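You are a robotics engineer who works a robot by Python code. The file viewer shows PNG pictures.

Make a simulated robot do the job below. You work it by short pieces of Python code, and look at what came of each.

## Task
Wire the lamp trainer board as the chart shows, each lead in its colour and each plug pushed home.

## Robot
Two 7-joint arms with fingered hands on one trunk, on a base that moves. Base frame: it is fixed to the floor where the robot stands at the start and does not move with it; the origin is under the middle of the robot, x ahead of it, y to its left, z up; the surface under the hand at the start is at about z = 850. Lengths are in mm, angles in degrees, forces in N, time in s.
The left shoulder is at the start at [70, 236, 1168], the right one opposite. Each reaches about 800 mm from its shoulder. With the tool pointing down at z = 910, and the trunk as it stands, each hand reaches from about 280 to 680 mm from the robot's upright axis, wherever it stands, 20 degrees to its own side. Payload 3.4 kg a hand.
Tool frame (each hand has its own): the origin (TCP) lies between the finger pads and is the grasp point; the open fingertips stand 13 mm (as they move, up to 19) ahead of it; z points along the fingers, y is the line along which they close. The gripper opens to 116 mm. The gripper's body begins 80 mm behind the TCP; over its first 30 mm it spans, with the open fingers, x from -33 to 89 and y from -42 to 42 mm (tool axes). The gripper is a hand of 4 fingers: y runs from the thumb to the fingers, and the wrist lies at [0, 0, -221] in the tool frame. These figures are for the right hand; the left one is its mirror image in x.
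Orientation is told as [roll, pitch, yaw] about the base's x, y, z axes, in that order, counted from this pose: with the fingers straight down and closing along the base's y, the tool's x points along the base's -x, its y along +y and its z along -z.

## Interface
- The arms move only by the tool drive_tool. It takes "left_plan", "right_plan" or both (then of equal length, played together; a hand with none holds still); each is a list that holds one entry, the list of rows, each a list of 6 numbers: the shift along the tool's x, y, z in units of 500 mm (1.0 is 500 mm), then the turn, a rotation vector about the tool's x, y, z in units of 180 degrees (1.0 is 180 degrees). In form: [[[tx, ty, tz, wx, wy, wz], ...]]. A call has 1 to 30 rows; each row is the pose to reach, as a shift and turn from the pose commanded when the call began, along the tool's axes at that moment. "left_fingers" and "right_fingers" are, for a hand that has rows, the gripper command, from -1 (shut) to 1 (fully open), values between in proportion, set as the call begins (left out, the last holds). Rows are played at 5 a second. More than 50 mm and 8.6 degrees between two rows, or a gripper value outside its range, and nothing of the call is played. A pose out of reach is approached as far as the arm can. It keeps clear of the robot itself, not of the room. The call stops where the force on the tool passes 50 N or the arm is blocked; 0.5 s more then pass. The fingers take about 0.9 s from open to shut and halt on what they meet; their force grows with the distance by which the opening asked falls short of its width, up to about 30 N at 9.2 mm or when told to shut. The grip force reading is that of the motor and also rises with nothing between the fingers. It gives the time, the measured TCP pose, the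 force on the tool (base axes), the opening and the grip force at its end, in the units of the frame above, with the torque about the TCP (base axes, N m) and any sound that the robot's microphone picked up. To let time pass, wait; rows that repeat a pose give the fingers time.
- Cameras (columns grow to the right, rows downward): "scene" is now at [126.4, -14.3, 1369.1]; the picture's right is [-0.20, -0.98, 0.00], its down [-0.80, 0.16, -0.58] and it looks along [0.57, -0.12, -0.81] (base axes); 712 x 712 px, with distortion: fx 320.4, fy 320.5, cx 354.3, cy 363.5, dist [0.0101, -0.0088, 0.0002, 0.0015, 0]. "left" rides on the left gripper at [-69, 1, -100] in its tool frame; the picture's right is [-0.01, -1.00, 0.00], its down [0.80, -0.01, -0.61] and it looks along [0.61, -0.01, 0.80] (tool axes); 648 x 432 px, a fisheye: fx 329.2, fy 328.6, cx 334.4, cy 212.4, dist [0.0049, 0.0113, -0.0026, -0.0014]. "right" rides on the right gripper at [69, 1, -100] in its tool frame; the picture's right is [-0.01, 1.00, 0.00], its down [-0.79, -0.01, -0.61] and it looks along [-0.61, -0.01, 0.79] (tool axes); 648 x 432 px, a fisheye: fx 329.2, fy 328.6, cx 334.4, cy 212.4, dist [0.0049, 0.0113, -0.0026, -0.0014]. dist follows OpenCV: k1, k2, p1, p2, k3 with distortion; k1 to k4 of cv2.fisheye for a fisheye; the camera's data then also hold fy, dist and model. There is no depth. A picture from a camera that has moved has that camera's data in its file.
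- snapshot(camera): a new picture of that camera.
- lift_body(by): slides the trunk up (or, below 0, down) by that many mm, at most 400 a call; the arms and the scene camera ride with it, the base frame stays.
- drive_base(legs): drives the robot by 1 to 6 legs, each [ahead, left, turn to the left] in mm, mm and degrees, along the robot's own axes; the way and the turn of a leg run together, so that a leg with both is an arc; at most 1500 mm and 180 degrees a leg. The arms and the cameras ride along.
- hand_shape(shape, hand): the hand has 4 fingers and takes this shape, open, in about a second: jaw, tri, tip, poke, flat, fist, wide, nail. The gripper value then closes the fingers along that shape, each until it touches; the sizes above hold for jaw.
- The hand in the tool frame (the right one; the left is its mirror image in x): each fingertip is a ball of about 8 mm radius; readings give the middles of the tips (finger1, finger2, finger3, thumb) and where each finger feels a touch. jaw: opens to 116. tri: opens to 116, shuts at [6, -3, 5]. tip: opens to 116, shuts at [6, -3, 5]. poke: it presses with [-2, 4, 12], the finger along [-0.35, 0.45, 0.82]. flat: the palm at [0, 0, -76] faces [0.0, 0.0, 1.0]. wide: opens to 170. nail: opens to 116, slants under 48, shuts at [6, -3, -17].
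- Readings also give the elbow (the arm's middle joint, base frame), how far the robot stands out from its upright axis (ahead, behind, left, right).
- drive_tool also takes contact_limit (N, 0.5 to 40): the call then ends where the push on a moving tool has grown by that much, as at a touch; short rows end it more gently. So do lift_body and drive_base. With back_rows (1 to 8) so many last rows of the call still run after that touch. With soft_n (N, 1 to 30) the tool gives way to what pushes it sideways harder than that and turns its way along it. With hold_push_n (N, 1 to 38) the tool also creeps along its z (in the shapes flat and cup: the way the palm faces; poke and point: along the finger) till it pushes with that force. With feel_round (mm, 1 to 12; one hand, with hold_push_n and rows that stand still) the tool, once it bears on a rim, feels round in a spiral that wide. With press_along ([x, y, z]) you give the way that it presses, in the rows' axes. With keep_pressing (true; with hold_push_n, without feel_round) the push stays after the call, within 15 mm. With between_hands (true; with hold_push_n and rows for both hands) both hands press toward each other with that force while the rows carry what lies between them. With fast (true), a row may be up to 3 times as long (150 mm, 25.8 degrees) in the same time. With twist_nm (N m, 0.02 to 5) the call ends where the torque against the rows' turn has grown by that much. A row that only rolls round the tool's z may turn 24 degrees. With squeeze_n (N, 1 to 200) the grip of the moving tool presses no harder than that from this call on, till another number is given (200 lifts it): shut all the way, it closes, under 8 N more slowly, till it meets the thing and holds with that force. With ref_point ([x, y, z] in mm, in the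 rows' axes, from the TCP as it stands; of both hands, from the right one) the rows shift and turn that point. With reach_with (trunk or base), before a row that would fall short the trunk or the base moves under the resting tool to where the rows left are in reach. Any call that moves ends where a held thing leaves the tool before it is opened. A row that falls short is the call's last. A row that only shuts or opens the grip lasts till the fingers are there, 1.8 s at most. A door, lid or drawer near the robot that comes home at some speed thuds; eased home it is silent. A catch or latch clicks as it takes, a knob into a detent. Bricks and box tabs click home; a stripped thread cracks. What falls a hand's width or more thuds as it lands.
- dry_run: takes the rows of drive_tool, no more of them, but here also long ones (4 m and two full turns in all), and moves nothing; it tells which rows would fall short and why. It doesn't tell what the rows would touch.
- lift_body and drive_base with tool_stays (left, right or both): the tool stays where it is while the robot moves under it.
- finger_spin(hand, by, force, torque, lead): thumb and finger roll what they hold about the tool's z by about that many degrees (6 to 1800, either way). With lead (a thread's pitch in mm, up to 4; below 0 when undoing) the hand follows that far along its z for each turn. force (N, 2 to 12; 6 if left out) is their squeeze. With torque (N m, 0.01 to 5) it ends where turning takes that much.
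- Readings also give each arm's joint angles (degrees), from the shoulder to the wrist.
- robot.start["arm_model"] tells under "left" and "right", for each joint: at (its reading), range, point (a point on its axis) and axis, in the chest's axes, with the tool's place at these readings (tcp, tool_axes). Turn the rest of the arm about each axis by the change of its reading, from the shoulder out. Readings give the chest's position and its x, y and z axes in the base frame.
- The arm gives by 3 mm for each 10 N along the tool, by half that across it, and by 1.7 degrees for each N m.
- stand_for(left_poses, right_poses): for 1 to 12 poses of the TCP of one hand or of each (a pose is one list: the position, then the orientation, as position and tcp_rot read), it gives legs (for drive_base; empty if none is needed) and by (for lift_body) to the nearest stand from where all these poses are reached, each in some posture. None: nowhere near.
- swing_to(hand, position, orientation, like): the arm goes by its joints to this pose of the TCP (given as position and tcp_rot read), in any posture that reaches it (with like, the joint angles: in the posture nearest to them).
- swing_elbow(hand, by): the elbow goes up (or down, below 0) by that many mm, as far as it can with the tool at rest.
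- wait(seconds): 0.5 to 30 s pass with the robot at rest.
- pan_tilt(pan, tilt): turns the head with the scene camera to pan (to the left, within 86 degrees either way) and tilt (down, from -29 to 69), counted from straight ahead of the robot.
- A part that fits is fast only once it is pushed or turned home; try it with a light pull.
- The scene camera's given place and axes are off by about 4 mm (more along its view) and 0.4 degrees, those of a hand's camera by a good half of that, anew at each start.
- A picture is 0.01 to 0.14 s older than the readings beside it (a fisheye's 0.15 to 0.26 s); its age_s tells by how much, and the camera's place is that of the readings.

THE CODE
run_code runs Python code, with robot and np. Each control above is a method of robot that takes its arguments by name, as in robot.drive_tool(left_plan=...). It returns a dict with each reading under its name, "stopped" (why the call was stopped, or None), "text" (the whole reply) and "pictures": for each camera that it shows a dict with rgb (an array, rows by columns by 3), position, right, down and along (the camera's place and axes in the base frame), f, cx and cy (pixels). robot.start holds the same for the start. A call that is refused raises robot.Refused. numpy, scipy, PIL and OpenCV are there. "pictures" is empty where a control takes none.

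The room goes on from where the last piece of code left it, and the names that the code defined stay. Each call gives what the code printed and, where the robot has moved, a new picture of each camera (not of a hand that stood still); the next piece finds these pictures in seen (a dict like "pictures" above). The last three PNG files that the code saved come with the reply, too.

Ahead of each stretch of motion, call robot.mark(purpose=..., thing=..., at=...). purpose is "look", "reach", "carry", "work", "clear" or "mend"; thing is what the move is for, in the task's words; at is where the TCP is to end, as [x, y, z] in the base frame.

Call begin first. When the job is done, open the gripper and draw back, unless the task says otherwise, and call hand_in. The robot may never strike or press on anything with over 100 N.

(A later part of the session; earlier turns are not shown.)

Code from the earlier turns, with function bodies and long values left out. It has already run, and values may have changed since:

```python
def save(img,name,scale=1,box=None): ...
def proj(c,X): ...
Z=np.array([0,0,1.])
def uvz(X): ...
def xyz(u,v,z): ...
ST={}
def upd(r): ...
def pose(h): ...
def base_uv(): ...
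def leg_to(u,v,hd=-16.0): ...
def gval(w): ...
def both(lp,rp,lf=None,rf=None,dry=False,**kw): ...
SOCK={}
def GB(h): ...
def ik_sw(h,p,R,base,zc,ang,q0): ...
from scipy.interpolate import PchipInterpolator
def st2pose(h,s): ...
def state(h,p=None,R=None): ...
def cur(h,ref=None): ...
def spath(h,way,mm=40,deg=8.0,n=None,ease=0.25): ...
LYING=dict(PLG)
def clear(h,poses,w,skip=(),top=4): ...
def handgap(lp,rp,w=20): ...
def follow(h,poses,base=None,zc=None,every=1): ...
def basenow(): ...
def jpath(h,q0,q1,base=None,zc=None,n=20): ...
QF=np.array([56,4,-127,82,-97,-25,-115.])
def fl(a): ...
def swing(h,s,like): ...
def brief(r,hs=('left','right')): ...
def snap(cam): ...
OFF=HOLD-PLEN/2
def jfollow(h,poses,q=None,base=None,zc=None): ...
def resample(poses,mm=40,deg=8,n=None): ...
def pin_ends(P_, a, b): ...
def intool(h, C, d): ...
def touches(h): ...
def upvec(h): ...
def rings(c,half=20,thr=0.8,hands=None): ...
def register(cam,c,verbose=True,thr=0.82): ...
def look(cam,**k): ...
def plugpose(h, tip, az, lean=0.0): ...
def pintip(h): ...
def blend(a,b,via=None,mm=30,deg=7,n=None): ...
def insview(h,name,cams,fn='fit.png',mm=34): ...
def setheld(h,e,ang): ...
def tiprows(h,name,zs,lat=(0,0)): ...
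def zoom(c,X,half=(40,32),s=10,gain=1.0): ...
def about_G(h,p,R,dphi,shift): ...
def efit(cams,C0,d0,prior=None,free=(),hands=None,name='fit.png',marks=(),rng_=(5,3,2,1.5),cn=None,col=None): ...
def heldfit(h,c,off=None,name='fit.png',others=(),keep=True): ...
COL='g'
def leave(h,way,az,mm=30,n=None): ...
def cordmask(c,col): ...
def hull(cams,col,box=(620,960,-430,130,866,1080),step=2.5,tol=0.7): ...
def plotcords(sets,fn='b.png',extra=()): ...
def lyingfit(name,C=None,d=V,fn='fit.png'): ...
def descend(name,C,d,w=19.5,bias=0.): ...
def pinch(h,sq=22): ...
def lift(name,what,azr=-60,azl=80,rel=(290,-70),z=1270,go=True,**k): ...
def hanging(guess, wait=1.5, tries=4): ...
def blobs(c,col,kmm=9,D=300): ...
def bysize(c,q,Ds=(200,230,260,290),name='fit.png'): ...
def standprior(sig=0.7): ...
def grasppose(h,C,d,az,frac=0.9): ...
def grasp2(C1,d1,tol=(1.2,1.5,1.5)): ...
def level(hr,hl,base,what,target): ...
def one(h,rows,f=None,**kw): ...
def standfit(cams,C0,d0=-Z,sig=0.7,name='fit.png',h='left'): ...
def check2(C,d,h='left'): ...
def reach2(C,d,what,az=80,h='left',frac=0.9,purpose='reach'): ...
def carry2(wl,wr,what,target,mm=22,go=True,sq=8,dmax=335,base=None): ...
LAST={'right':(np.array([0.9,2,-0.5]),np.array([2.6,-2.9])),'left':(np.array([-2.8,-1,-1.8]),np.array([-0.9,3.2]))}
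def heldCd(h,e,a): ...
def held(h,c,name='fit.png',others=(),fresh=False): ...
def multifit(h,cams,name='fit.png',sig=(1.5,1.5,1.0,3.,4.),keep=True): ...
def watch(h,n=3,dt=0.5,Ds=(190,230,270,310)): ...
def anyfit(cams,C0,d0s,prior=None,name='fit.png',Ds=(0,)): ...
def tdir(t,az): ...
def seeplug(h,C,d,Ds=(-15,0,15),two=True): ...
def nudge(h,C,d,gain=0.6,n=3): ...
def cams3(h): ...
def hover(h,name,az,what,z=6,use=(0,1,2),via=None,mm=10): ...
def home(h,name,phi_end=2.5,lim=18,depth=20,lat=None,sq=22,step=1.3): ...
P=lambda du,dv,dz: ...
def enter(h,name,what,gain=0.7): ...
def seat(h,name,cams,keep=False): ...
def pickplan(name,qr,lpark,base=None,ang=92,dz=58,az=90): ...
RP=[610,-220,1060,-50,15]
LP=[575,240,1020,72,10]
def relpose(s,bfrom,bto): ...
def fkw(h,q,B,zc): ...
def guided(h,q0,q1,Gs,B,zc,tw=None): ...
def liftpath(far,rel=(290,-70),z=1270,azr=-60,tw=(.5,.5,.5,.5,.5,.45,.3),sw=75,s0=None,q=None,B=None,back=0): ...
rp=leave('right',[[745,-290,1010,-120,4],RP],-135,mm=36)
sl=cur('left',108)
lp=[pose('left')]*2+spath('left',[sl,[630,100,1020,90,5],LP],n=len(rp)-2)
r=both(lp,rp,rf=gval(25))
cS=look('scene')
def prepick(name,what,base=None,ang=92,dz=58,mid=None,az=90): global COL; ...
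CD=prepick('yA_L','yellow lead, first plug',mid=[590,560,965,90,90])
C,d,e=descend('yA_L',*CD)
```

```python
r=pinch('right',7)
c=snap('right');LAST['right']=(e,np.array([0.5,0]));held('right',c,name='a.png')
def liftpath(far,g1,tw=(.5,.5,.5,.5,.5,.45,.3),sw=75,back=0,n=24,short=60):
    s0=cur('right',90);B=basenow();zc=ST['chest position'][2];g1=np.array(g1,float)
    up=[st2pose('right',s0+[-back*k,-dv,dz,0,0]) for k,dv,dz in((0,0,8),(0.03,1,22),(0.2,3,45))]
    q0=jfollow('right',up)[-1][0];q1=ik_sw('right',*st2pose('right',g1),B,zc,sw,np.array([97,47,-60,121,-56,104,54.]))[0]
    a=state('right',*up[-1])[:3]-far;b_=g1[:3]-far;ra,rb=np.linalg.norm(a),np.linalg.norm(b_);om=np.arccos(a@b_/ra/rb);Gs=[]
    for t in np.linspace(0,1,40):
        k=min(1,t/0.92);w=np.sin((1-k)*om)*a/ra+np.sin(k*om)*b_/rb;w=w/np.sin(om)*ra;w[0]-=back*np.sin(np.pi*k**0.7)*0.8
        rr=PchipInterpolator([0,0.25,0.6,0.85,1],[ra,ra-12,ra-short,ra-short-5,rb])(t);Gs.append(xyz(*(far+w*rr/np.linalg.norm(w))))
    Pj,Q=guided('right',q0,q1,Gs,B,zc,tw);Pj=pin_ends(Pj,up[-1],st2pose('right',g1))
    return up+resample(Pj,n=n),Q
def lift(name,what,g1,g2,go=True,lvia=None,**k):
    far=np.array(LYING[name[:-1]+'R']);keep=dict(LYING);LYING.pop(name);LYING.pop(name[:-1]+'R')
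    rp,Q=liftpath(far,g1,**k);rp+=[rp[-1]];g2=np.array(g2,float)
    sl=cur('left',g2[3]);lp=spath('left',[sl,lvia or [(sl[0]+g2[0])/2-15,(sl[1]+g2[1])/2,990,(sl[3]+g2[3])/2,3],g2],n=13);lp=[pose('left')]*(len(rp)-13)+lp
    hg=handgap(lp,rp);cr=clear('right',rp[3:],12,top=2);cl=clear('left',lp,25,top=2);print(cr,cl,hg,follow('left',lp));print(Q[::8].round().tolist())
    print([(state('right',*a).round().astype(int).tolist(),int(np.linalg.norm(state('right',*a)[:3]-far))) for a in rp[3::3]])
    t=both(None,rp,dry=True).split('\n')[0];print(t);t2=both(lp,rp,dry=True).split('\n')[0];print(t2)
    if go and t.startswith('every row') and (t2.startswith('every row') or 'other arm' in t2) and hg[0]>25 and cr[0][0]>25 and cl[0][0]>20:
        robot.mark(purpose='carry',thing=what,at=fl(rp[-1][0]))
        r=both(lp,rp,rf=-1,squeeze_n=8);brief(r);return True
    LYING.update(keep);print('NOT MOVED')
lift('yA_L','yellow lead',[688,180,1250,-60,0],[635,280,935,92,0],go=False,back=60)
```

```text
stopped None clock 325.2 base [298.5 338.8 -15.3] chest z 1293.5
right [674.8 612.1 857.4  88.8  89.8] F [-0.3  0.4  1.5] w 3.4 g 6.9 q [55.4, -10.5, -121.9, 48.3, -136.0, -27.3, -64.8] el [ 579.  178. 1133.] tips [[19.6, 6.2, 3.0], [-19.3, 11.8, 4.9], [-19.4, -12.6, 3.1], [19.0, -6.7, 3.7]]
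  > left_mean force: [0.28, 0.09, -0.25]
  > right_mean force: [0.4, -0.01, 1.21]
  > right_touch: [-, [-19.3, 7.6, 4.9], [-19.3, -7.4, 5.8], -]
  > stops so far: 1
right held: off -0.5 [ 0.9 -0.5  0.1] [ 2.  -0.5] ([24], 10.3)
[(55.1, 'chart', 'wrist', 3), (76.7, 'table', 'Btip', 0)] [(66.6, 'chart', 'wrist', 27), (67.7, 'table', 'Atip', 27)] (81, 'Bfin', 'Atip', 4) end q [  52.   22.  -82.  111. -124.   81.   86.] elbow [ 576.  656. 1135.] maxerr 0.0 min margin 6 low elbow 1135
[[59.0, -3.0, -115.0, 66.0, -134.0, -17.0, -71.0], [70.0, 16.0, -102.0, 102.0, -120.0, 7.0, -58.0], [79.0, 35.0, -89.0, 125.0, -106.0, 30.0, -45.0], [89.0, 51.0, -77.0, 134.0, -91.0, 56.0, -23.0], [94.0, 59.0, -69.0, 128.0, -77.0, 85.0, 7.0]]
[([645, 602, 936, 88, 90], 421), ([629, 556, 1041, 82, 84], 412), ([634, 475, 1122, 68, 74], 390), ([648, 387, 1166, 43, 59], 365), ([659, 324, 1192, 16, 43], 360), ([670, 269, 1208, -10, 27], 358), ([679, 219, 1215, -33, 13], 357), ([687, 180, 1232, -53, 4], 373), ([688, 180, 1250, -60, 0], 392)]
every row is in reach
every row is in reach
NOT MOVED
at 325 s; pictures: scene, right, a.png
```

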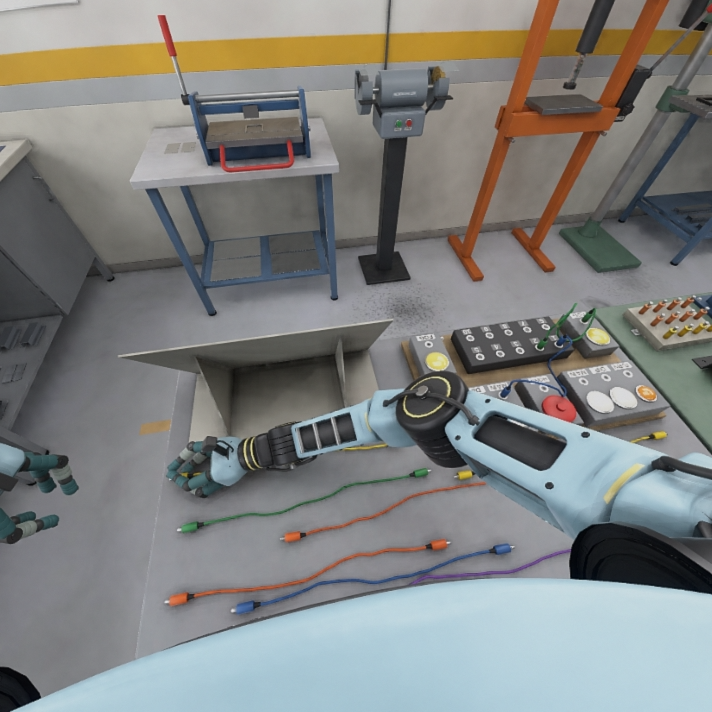

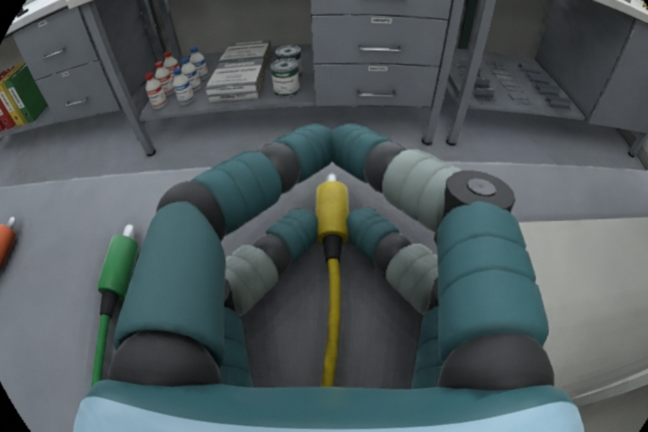

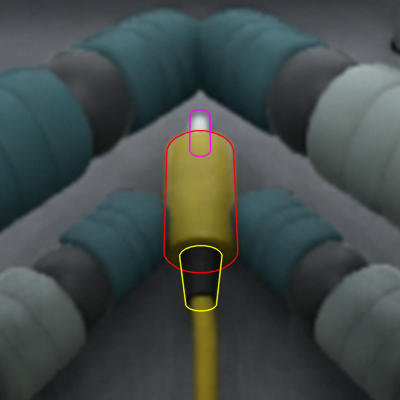

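```python
if lift('yA_L','yellow lead',[688,180,1250,-60,0],[635,280,935,92,0],back=60):
    cS=look('scene');cL=snap('left');cR=snap('right');held('right',cR,name='b.png')
    print([b for b in blobs(cS,COL,7,550) if b[1]<260],blobs(cL,COL,9,250))
```

```text
[(55.1, 'chart', 'wrist', 3), (76.7, 'table', 'Btip', 0)] [(66.6, 'chart', 'wrist', 27), (67.7, 'table', 'Atip', 27)] (81, 'Bfin', 'Atip', 4) end q [  52.   22.  -82.  111. -124.   81.   86.] elbow [ 576.  656. 1135.] maxerr 0.0 min margin 6 low elbow 1135
[[59.0, -3.0, -115.0, 66.0, -134.0, -17.0, -71.0], [70.0, 16.0, -102.0, 102.0, -120.0, 7.0, -58.0], [79.0, 35.0, -89.0, 125.0, -106.0, 30.0, -45.0], [89.0, 51.0, -77.0, 134.0, -91.0, 56.0, -23.0], [94.0, 59.0, -69.0, 128.0, -77.0, 85.0, 7.0]]
[([645, 602, 936, 88, 90], 421), ([629, 556, 1041, 82, 84], 412), ([634, 475, 1122, 68, 74], 390), ([648, 387, 1166, 43, 59], 365), ([659, 324, 1192, 16, 43], 360), ([670, 269, 1208, -10, 27], 358), ([679, 219, 1215, -33, 13], 357), ([687, 180, 1232, -53, 4], 373), ([688, 180, 1250, -60, 0], 392)]
every row is in reach
every row is in reach
stopped None clock 332.2 base [298.5 338.8 -15.3] chest z 1293.4
left [635.1 278.4 933.4  91.9   0.1] F [ 0.7  0.4 -0.2] w 24.9 g 0.0 q [51.3, 21.8, -81.4, 111.2, -125.0, 81.0, 85.8] el [ 575.  656. 1132.] tips [[-19.1, 21.0, 3.0], [19.3, 21.2, 5.4], [18.6, -21.3, 5.4], [-18.9, -20.1, 5.1]]
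right [ 689.3  178.4 1249.9  -59.8    0.1] F [ 0.4 -0.8  0. ] w 3.4 g 7.9 q [117.9, 56.5, -92.4, 106.9, -55.2, 98.6, 26.1] el [ 529. -105. 1373.] tips [[19.6, 6.2, 3.0], [-19.3, 11.8, 4.9], [-19.2, -12.6, 3.7], [18.6, -5.7, 3.6]]
  > right_touch: [-, [-18.8, 7.1, 4.7], [-19.0, -7.0, 4.2], -]
  > stops so far: 1
scene reg ['6', '7', '3', '8', '4', '9', '5', '10', 'RTURN', 'RDIP', 'LMAIN', 'LDIP', 'LTURN', 'RFOG'] [ 0.3  0.2 -0.2] [0.03, -0.02, 0.04] res 0.1
right held: off 0.2 [ 0.9 -0.3  0.4] [11.4 -2.6] ([29], 13.2)
[([441.0, 73.3], 37), ([313.2, 415.0], 68), ([293.1, 418.4], 70), ([334.5, 418.5], 24), ([284.0, 427.0], 17), ([327.0, 435.1], 90), ([387.8, 443.2], 55), ([26.1, 455.1], 160), ([566.0, 453.0], 17), ([582.5, 452.0], 22), ([546.0, 454.0], 27), ([2.8, 469.9], 31), ([463.9, 474.7], 153)] [([351.6, 265.0], 737), ([270.3, 278.2], 203)]
at 333 s; pictures: scene, right, left, b.png
```

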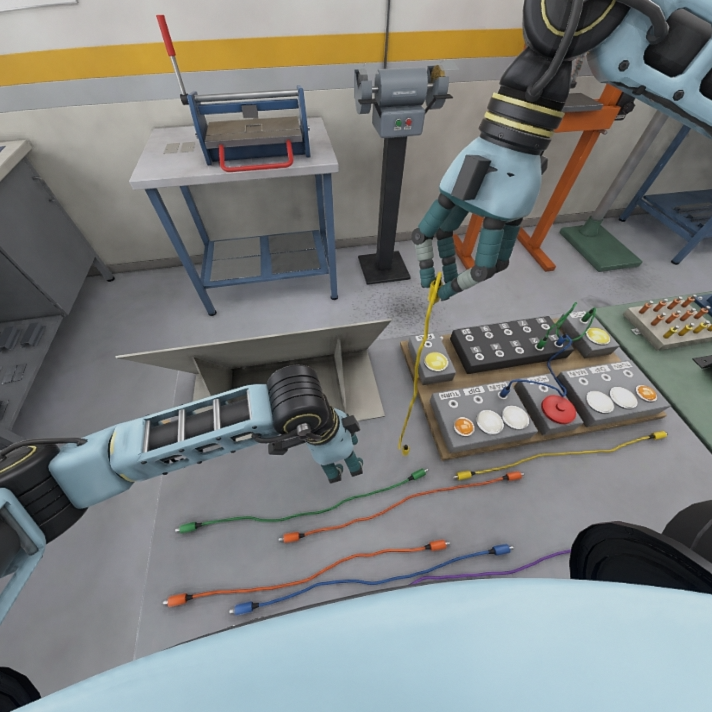

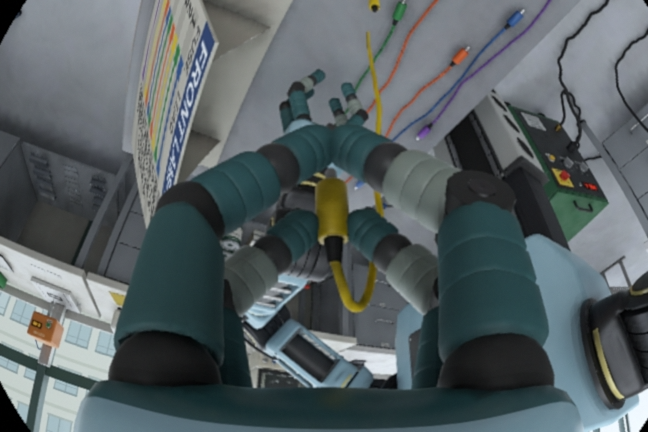

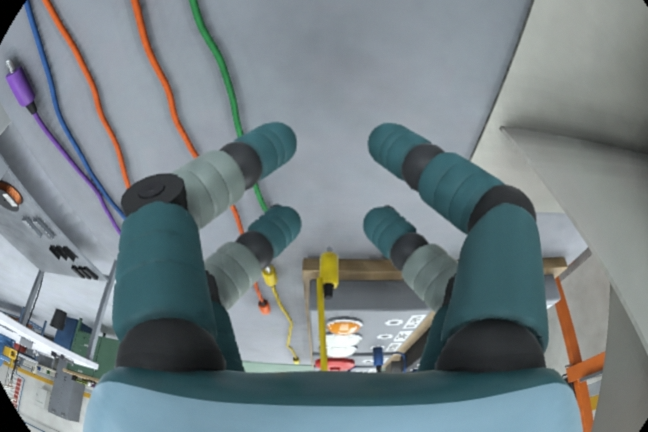

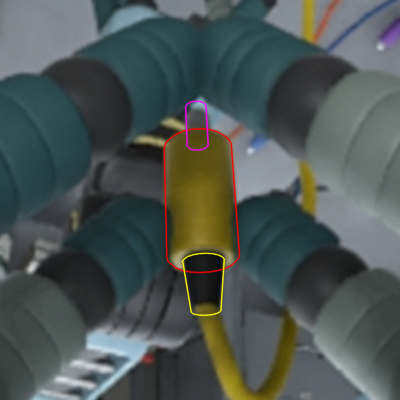

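```python
def hangh(h,c,box=(290,420,150,370)):
    bl=[b for b in blobs(c,COL,9,250) if box[0]<b[0][0]<box[1] and box[2]<b[0][1]<box[3]];bl.sort(key=lambda b:-b[1])
    if not bl: print('no blob');return None,None
    C,d=bysize(c,bl[0][0],Ds=(180,210,240,270));print('tip',uvz(C+d*22.5));return C,d
C,d=hangh('left',cL)
cL2=snap('left');cS2=snap('scene');C,d=hangh('left',cL2)
```

```text
[650.3 190.7 906.2] [  6.1 -16.6 -98.4] ([42], 40.2)
tip [651.7 186.9 884. ]
[645.8 186.3 901.8] [  2.1  -9.2 -99.6] ([39], 36.0)
tip [646.3 184.2 879.4]
at 337 s; pictures: fit.png
```

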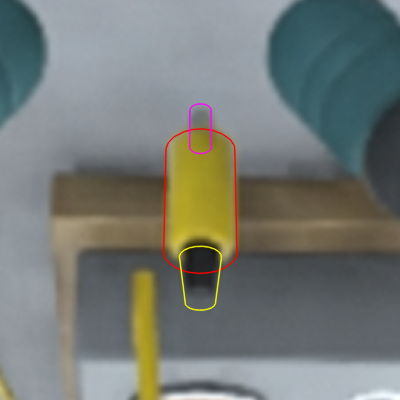

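```python
def lower(h,dz,wait=1.5,lat=(0,0)):
    p,R=pose(h);n=max(2,int(abs(dz)/7)+1);k=[np.sin(np.pi/2*(i+1)/n) for i in range(n)]+[1]
    r=one(h,[(p+(xyz(lat[0],lat[1],0)*min(1,(i+1)/min(n,6))-Z*dz*t),R) for i,t in enumerate(k)]);print(cur(h,-60),touches(h));upd(robot.wait(seconds=wait))
def still(h,guess):
    out=[]
    for k in range(2):
        cH=snap(h);bl=sorted(blobs(cH,COL,9,250),key=lambda b:np.linalg.norm(proj(cH,guess)[0]-b[0]));out.append(bl[0][0])
        if k==0: upd(robot.wait(seconds=0.5))
    print(ST['clock'],out);cS=look('scene',verbose=False);return cH,cS,out[-1],np.linalg.norm(np.subtract(*out))
lower('right',32)
cL,cS,q,mv=still('left',xyz(648,188,872));print(mv)
C,d=bysize(cL,q,Ds=(200,230,260));print('tip',uvz(C+d*22.5))
```

```text
[ 687.4  179.2 1216.3  -59.9    0.1] [None, array([-18.3,   6.1,   4.2]), array([-20. ,  -7. ,   4.2]), None]
343.9 [[341.7, 216.2], [341.7, 216.2]]
0.0
[643.4 198.3 870.3] [ 22.4  -6.6 -97.2] ([41], 13.0)
tip [648.4 196.8 848.4]
at 344 s; pictures: scene, right, fit.png
```

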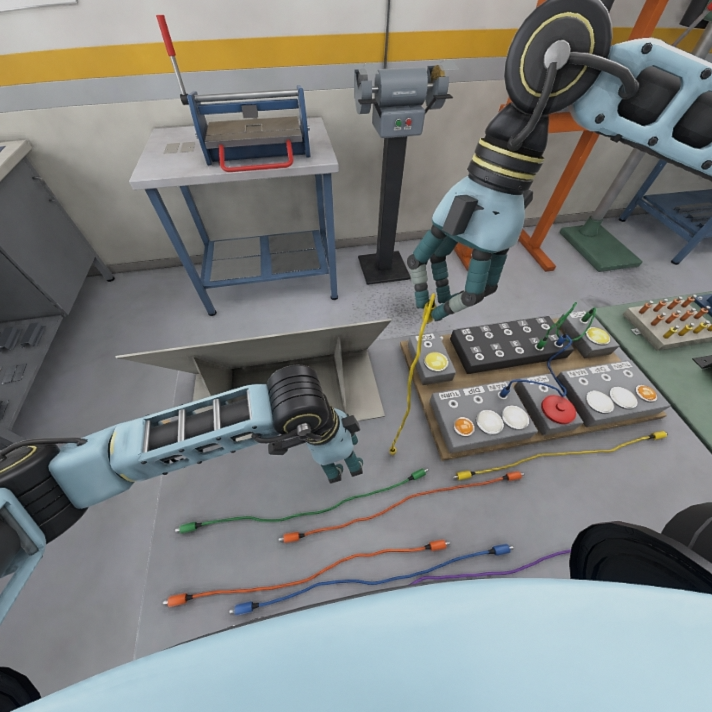

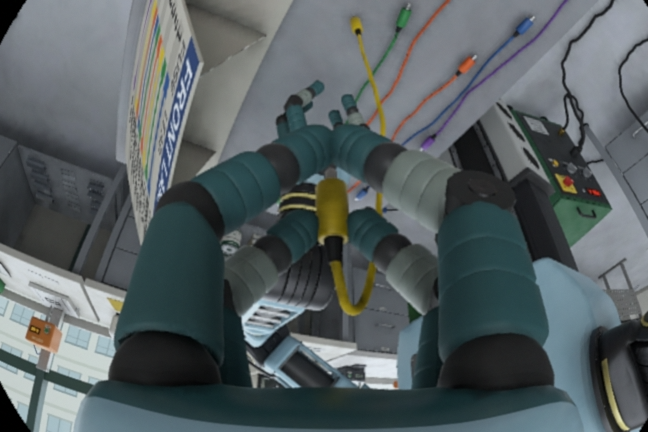

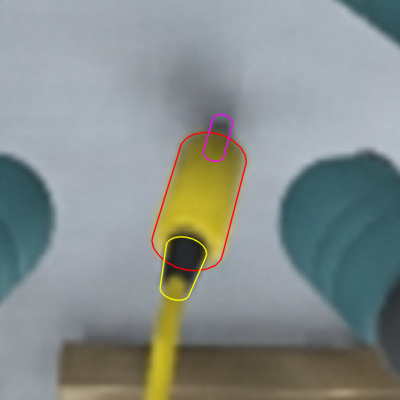

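```python
C,d=standfit([cL,cS],C,d,name='a.png')
C1,d1=reach2(C,d,'yellow lead, second plug',az=92,frac=0.85)
```

```text
plug [643.1 201.6 872.8] lean [12.6 -5.2] tip z 851.0 ([41, 27], 16.7)
7 [(6.0, 'table', 'Atip', 6), (29.3, 'gA_R', 'Btip', 6), (59.1, 'standplate', 'Afin', 5)]
stopped None clock 345.5 base [298.5 338.8 -15.3] chest z 1293.5
left [641.4 205.  881.5  92.3  -4.7] F [-0.5  0.6  0.2] w 25.0 g 0.2 q [45.8, 10.3, -88.1, 99.0, -144.0, 70.7, 89.4] el [ 566.  600. 1102.] tips [[-19.1, 21.0, 3.0], [19.3, 21.2, 5.4], [18.6, -21.3, 5.4], [-18.9, -20.1, 5.1]]
  > right_touch: [-, [-19.7, 6.1, 4.7], [-18.6, -6.6, 3.3], -]
  > stops so far: 1
plug [642.4 200.4 873.4] lean [12.4 -5.4] tip z 851.5 ([43], 10.6)
in hand [-3.8  0.3  2.9] [-1.4 -2. ] | by table height [-6.2  0.3  4.7] | by size [-3.7  0.3  2.7] | by first view [-2.6 -0.3  3.5]
at 346 s; pictures: scene, left, a.png, fit.png
```

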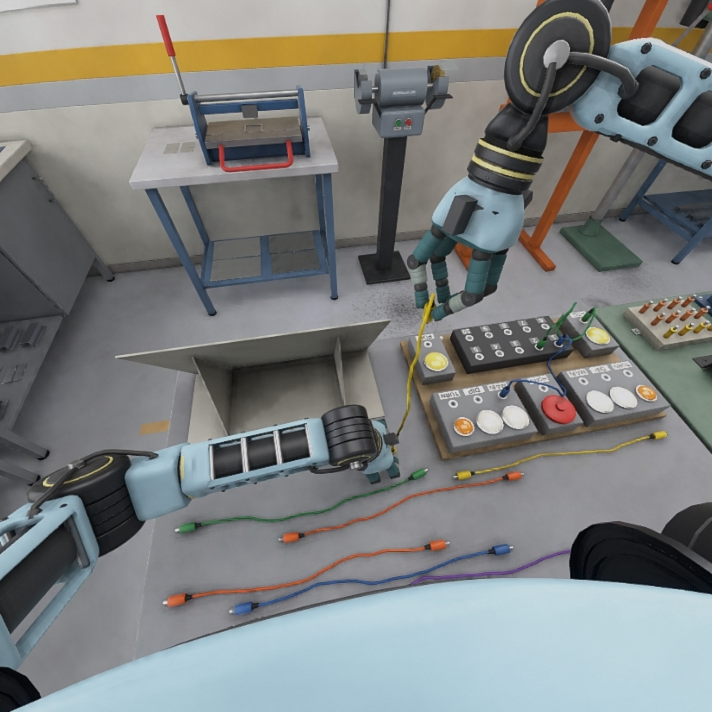

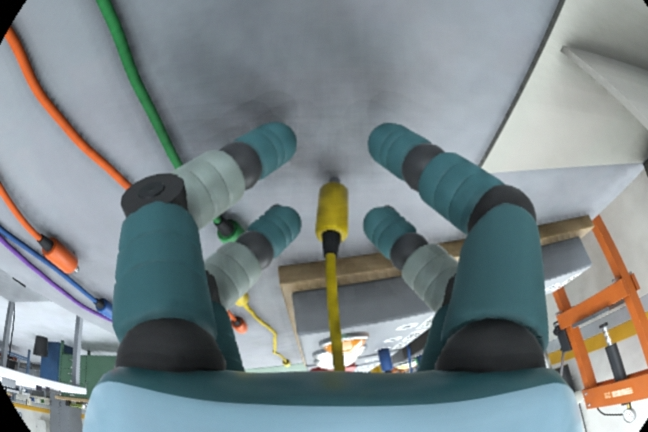

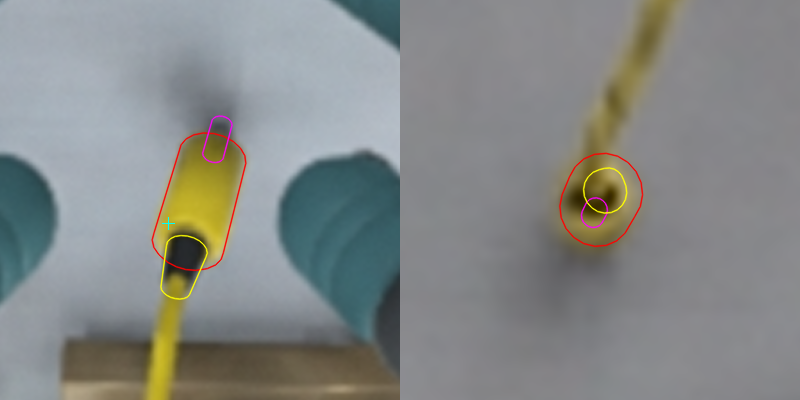

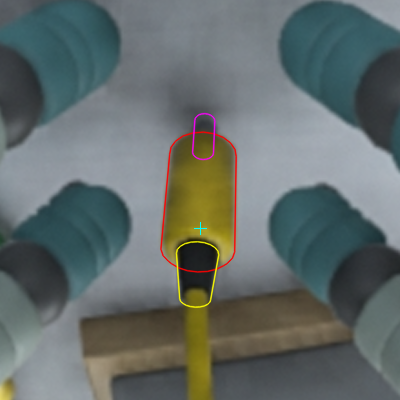

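```python
Cf,df=C.copy(),d.copy()
def onray(h,C1,d1,Cf):
    # slide the close-view estimate along the camera ray toward the earlier two-view estimate
    c=snap(h);rr=C1-c['position'];rr/=np.linalg.norm(rr);return C1+rr*((Cf-C1)@rr)
Cb=(onray('left',C1,d1,Cf)+C1)/2;Cb=Cb-(Cb-cL['position'])/np.linalg.norm(Cb-cL['position'])*0.8;print(intool('left',Cb,d1))
nudge('left',Cb,d1,gain=0.55)
C1,d1=check2(Cf,df);print('on ray',intool('left',onray('left',C1,d1,Cf),d1)[0])
```

```text
(array([-3. ,  0.2,  2.2]), array([-1.4, -2. ]))
shift [ 0.2 -3.7 -1.6]
moved [ 0.3 -4.1 -3.3]
plug [644.5 202.6 871.4] lean [12.  -5.2] tip z 849.5 ([43], 11.0)
in hand [ 0.  -0.6  2.2] [-1.  -1.6] | by table height [ 0.4 -0.6  1.9] | by size [-0.1 -0.6  2.2] | by first view [-1.   0.7  0.6]
on ray [ 0.1 -0.6  2.1]
at 346 s; pictures: scene, fit.png
```

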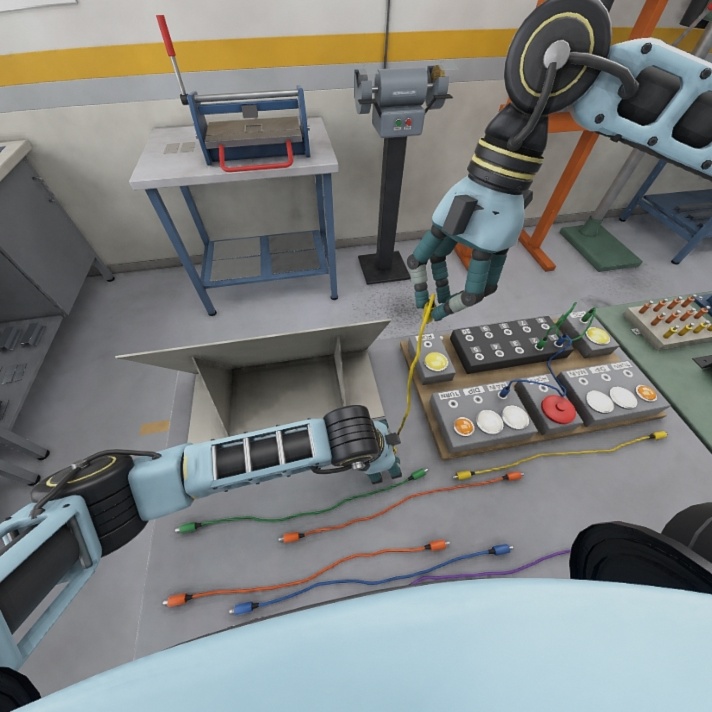

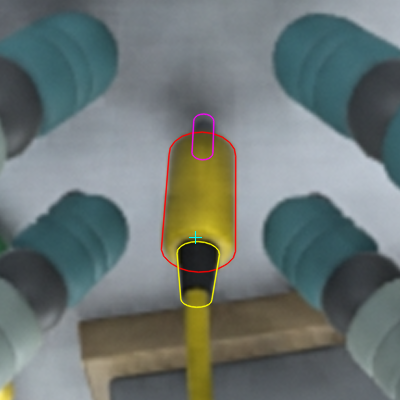

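```python
def close2(h,C1,d1,aim=0.3,gain=0.7):
    e,a=intool(h,C1,d1);p,R=pose(h);sh=(C1-d1*(OFF+0.3)-upvec(h)*aim-(p+R@GB(h)))*gain
    r=one(h,[(p+sh,R)]*3,-1,squeeze_n=6);brief(r,[h])
    LAST[h]=(np.array([0.3,e[1],e[2]*(1-gain)]),a);c=snap(h);held(h,c,name='a.png');return c
c=close2('left',C1,d1)
```

```text
stopped None clock 347.4 base [298.5 338.8 -15.3] chest z 1293.4
left [642.5 201.4 879.7  92.4  -4.8] F [0.2 0.9 0.2] w 1.7 g 0.0 q [45.6, 9.6, -88.3, 98.0, -144.3, 70.3, 89.3] el [ 561.  599. 1100.] tips [[-19.1, 9.7, 3.5], [19.4, 14.5, 3.5], [19.0, -14.8, 5.4], [-18.7, -5.3, 5.1]]
  > left_mean force: [0.07, -0.21, 0.14]
  > left_touch: [-, -, [17.6, -8.4, 5.2], -]
  > right_mean force: [-0.39, -0.04, -0.08]
  > right_touch: [-, [-18.7, 6.6, 5.1], [-19.7, -7.3, 3.6], -]
  > stops so far: 1
left held: off 0.0 [ 0.1 -0.3  1.6] [-1.1 -2.7] ([35], 8.2)
at 348 s; pictures: scene, left, a.png
```

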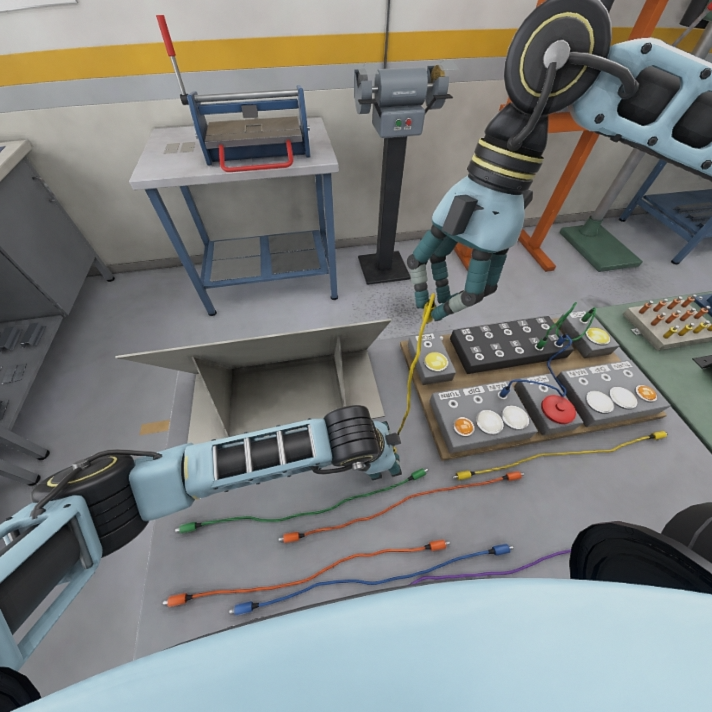

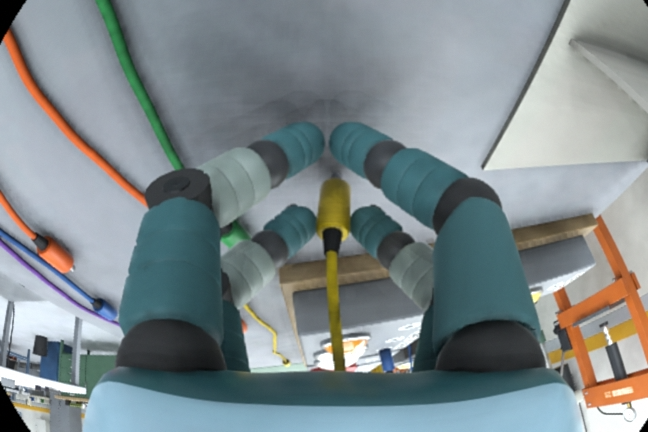

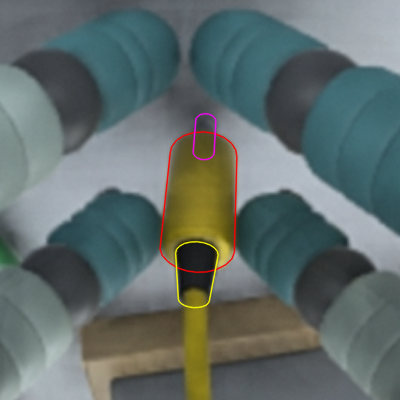

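```python
r=upd(robot.wait(seconds=0.5));print(touches('left'),ST['left_grasp_force'],touches('right'))
held('left',snap('left'),name='a.png');held('right',snap('right'),name='b.png')
wl=[[640,215,950,92,-2],[645,285,1120,88,0]]
wr=[[680,150,1200,-62,-3],[660,75,1135,-70,-8]]
carry2(wl,wr,'yellow lead to 3 and LEFT DIP','3',go=False,mm=25)
```

```text
[None, array([18.1,  7. ,  4.2]), array([18.9, -6.2,  5.1]), None] 5.6 [None, array([-19.1,   7.5,   5.4]), array([-18.2,  -7.1,   4.1]), None]
left held: off 0.8 [0.5 0.1 1. ] [-1.3 -1.9] ([28], 6.1)
right held: off 0.5 [ 0.5 -0.1  0.7] [12.6 -1.4] ([28], 7.5)
13 [327, 301, 275, 251, 229, 210, 195, 186, 184, 189, 202, 211, 211] (99, 'wrist', 'Btip', 2) [(42.8, 'table', 'Atip', 0), (57.0, 'gA_R', 'Btip', 0)] [(95.1, 'chart', 'Atip', 0), (192.8, 'plugRMAIN', 'Atip', 11)]
end q [  64.   16.  -60.  116. -104.  105.   87.] elbow [ 615.  628. 1189.] maxerr 0.0 min margin 10 low elbow 1107
end q [ 107.   85. -100.  117.  -63.   90.   14.] elbow [ 428. -166. 1304.] maxerr 0.0 min margin 21 low elbow 1304
every row is in reach
NOT MOVED
at 348 s; pictures: scene, a.png, b.png
```

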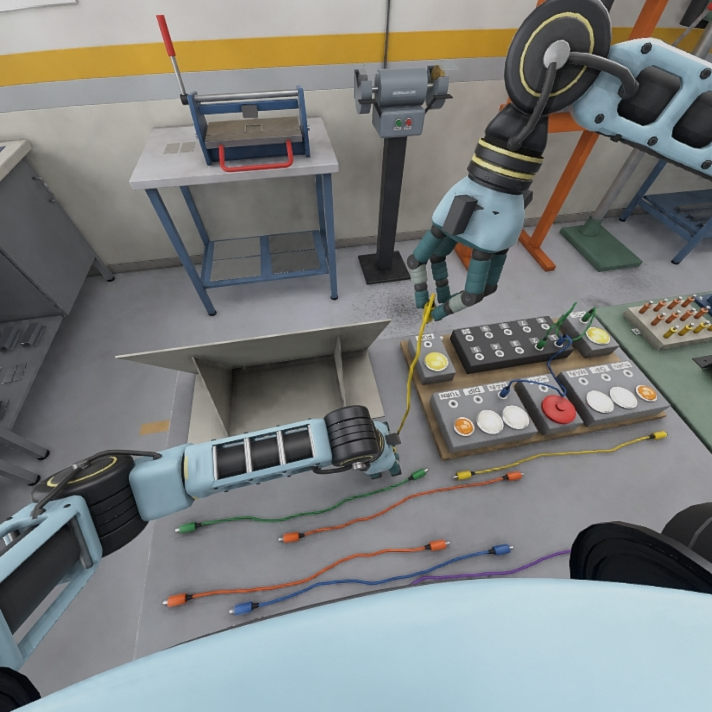

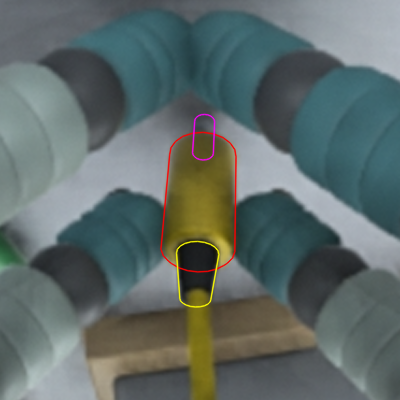

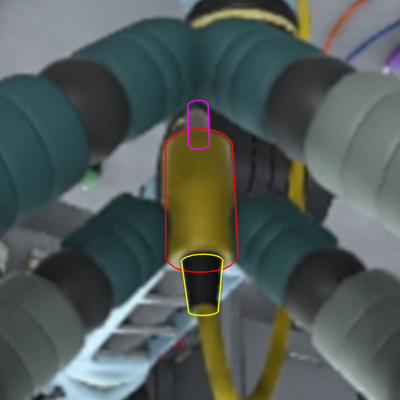

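```python
wl=[[640,220,950,92,-2],[645,290,1115,88,0]]
wr=[[680,135,1200,-62,-3],[660,70,1130,-70,-8]]
if carry2(wl,wr,'yellow lead to 3 and LEFT DIP','3',mm=25,base=(262,-108)):
    cR=look('right');cL=look('left');cS=look('scene');held('right',cR,name='a.png');held('left',cL,name='b.png')
```

```text
13 [328, 304, 281, 260, 241, 225, 213, 205, 203, 206, 215, 221, 221] (113, 'wrist', 'Btip', 2) [(41.8, 'table', 'Atip', 0), (57.5, 'gA_R', 'Btip', 0)] [(99.8, 'chart', 'Atip', 0), (186.0, 'plugRMAIN', 'Atip', 10)]
end q [  64.   17.  -60.  117. -104.  104.   87.] elbow [ 613.  635. 1188.] maxerr 0.0 min margin 11 low elbow 1107
end q [ 106.   85. -100.  117.  -64.   90.   13.] elbow [ 425. -166. 1303.] maxerr 0.0 min margin 20 low elbow 1303
every row is in reach
stopped None clock 353.9 base [ 260.3 -102.6  -16.1] chest z 1293.5
left [ 605.1 -161.9 1114.7   86.8   -0. ] F [0.2 0.3 0.1] w 1.2 g 8.2 q [68.5, 20.0, -64.6, 118.0, -100.9, 99.2, 88.4] el [ 584.  200. 1206.] tips [[-18.5, 8.3, 3.6], [19.3, 12.3, 3.8], [19.2, -12.9, 4.3], [-19.2, -2.9, 3.9]]
right [ 613.3 -383.8 1132.3  -71.1   -8.4] F [-0.4 -0.2 -0.4] w 3.4 g 7.8 q [104.6, 86.0, -97.7, 117.5, -63.4, 90.4, 13.7] el [ 372. -608. 1303.] tips [[19.6, 6.2, 3.0], [-19.3, 11.8, 4.9], [-19.2, -12.6, 3.7], [18.6, -5.7, 3.6]]
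  > left_touch: [-, [19.1, 6.0, 3.4], [17.3, -6.7, 3.6], -]
  > right_touch: [-, [-19.5, 6.8, 5.8], [-20.0, -7.1, 3.9], -]
  > stops so far: 1
right reg ['6', '3', '8', '4', '5', '10', 'HORN', 'LMAIN', 'LDIP', 'RFOG'] [-4.1 -4.5  0.2] [0.14, -0.01, 0.04] res 0.4
left reg ['6', '7', '3', '8', 'HORN', 'LMAIN', 'LDIP'] [ 0.3  1.6 -0. ] [-0.03, 0.02, 0.06] res 0.3
scene reg ['RTURN', 'RDIP', 'LDIP', 'LTURN'] [-0.   0.2  0.1] [-0.0, -0.01, 0.04] res 0.1
right held: off -1.1 [-1.  -0.3  1.7] [11.3 -1.9] ([33], 7.8)
left held: off 1.2 [1.2 0.1 0.6] [-0.2 -1.3] ([27], 7.0)
at 355 s; pictures: scene, right, left, a.png, b.png
```

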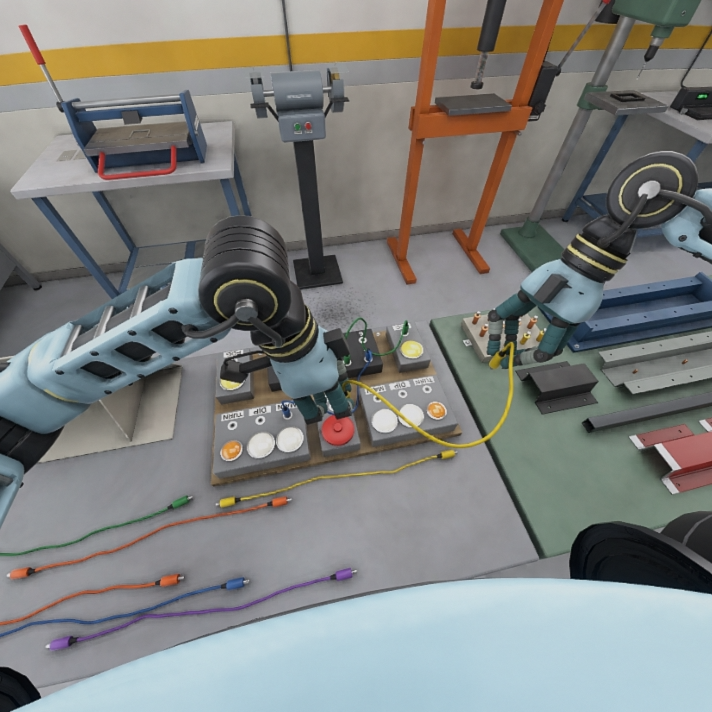

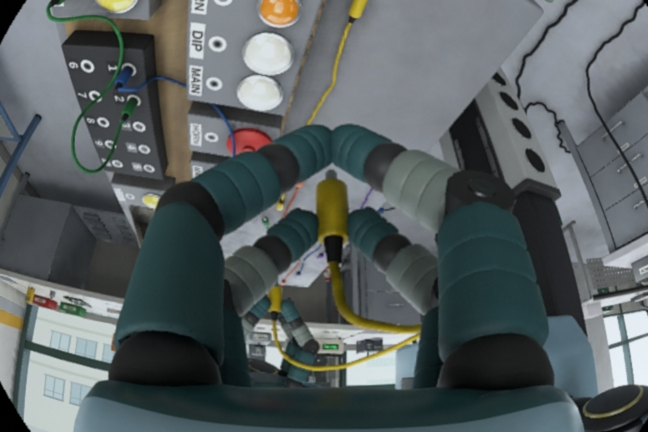

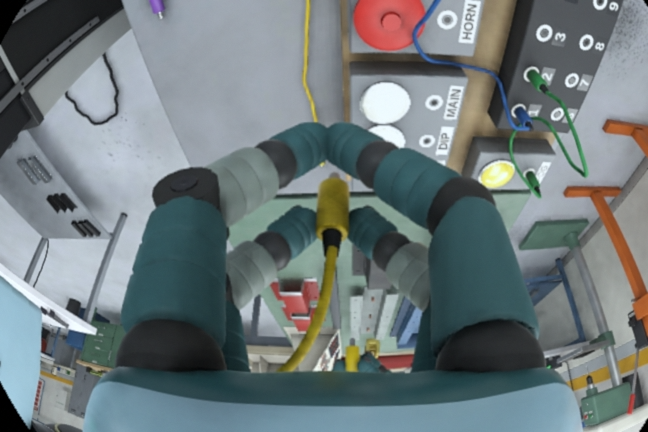

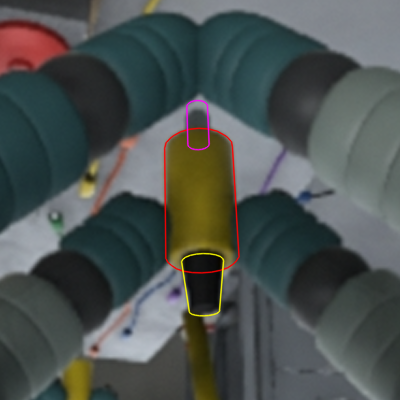

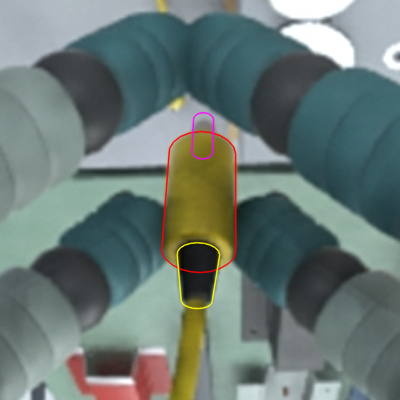

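```python
def hovstate(h,name,az,z=14):
    s=state(h,*plugpose(h,xyz(*SOCK[name])+Z*z,az));s[3]=az;return s
def atboard(nl,nr,azl,azr,what,vl=None,vr=None,go=True,z=14,mm=24):
    hl=hovstate('left',nl,azl,z);hr=hovstate('right',nr,azr,z);sl=cur('left',azl);sr=cur('right',azr);print(hl,hr)
    mid=lambda s,e,h:np.r_[s[:2]+(e[:2]-s[:2])*0.65,max(e[2]+100,min(s[2],e[2]+125)),(s[3:]+e[3:])/2]
    wl=(vl or [mid(sl,hl,'left'),hl+[-2,2,48,0,0]])+[hl];wr=(vr or [mid(sr,hr,'right'),hr+[-2,-2,48,0,0]])+[hr]
    if carry2(wl,wr,what,nl,mm=mm,go=go):
        cL=look('left');cR=look('right');cS=look('scene')
        multifit('left',[cL,cR],name=None);insview('left',nl,[cL,cR,cS],fn='a.png')
        multifit('right',[cR,cL],name=None);insview('right',nr,[cR,cL,cS],fn='b.png')
        save(cS['rgb'],'s.png',4,(200,290,480,490));return cL,cR,cS
LAST['right']=(np.array([-0.2,-0.3,1.1]),np.array([11.,-1.7]));setheld('right',*LAST['right'])
cs=atboard('3','LDIP',85,-70,'yellow lead to 3 and LEFT DIP')
```

```text
[ 814.  -148.9  944.5   85.     1.7] [ 707.9 -298.6  945.2  -70.   -11. ]
15 [216, 208, 201, 196, 192, 189, 187, 186, 186, 187, 187, 185, 184, 183, 183] (144, 'Bfin', 'Bfin', 13) [(26.8, 'fuse', 'Atip', 12), (37.2, 'plug2', 'Btip', 13)] [(19.6, 'hlL', 'Atip', 13), (28.5, 'lamp-352', 'Atip', 12)]
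end q [  66.    2.  -72.   49. -108.   78.   38.] elbow [ 586.  114. 1192.] maxerr 0.0 min margin 16 low elbow 1192
end q [  82.   55. -106.   90.  -66.   62.    4.] elbow [ 506. -548. 1261.] maxerr 0.0 min margin 26 low elbow 1261
every row is in reach
stopped None clock 359.0 base [ 260.8 -101.3  -16.2] chest z 1292.8
left [ 815.1 -150.3  944.1   84.9    1.6] F [ 0.2 -0.   0.1] w 1.2 g 7.8 q [66.6, 3.1, -72.7, 50.8, -107.6, 78.1, 38.9] el [ 588.  119. 1191.] tips [[-18.5, 8.3, 3.6], [19.3, 12.3, 3.8], [18.8, -12.0, 3.9], [-19.2, -2.9, 3.9]]
right [ 706.5 -300.4  943.7  -69.9  -11.2] F [ 0.6 -0.3 -0.3] w 3.4 g 8.1 q [81.9, 55.7, -106.1, 90.6, -66.9, 62.5, 3.9] el [ 498. -550. 1259.] tips [[19.6, 6.2, 3.0], [-19.3, 11.8, 4.9], [-19.2, -12.6, 3.7], [18.6, -5.7, 3.6]]
  > left_touch: [-, [18.3, 5.8, 3.6], [16.7, -8.2, 4.5], -]
  > right_touch: [-, [-18.4, 6.6, 4.7], [-18.9, -7.1, 3.7], -]
  > stops so far: 1
left reg ['8', '4', '9', 'HORN'] [-0.9  1.1 -0.4] [-0.0, 0.03, 0.01] res 0.2
right reg ['6', '7', 'LTURN'] [-3.3  0.9  0.2] [0.04, -0.03, 0.07] res 0.2
scene reg ['6', '3', '4', '5', '10', 'RTURN', 'RDIP', 'HORN', 'LMAIN', 'RFOG'] [-0.1  0.   0.1] [0.0, -0.0, 0.01] res 0.1
left multi [ 4.   0.1 -1.5] [-1.6 -0.9] ([26, 0], 12.0)
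tip - socket [ 1.4  2.  15.7] lean [ 1.  -0.1]
right multi [-2.  -0.4  2.5] [12.6 -2.1] ([33, 0], 14.0)
tip - socket [-3.1  1.  11.6] lean [ 2.3 -0.7]
at 359 s; pictures: scene, right, left, a.png, b.png, s.png
```

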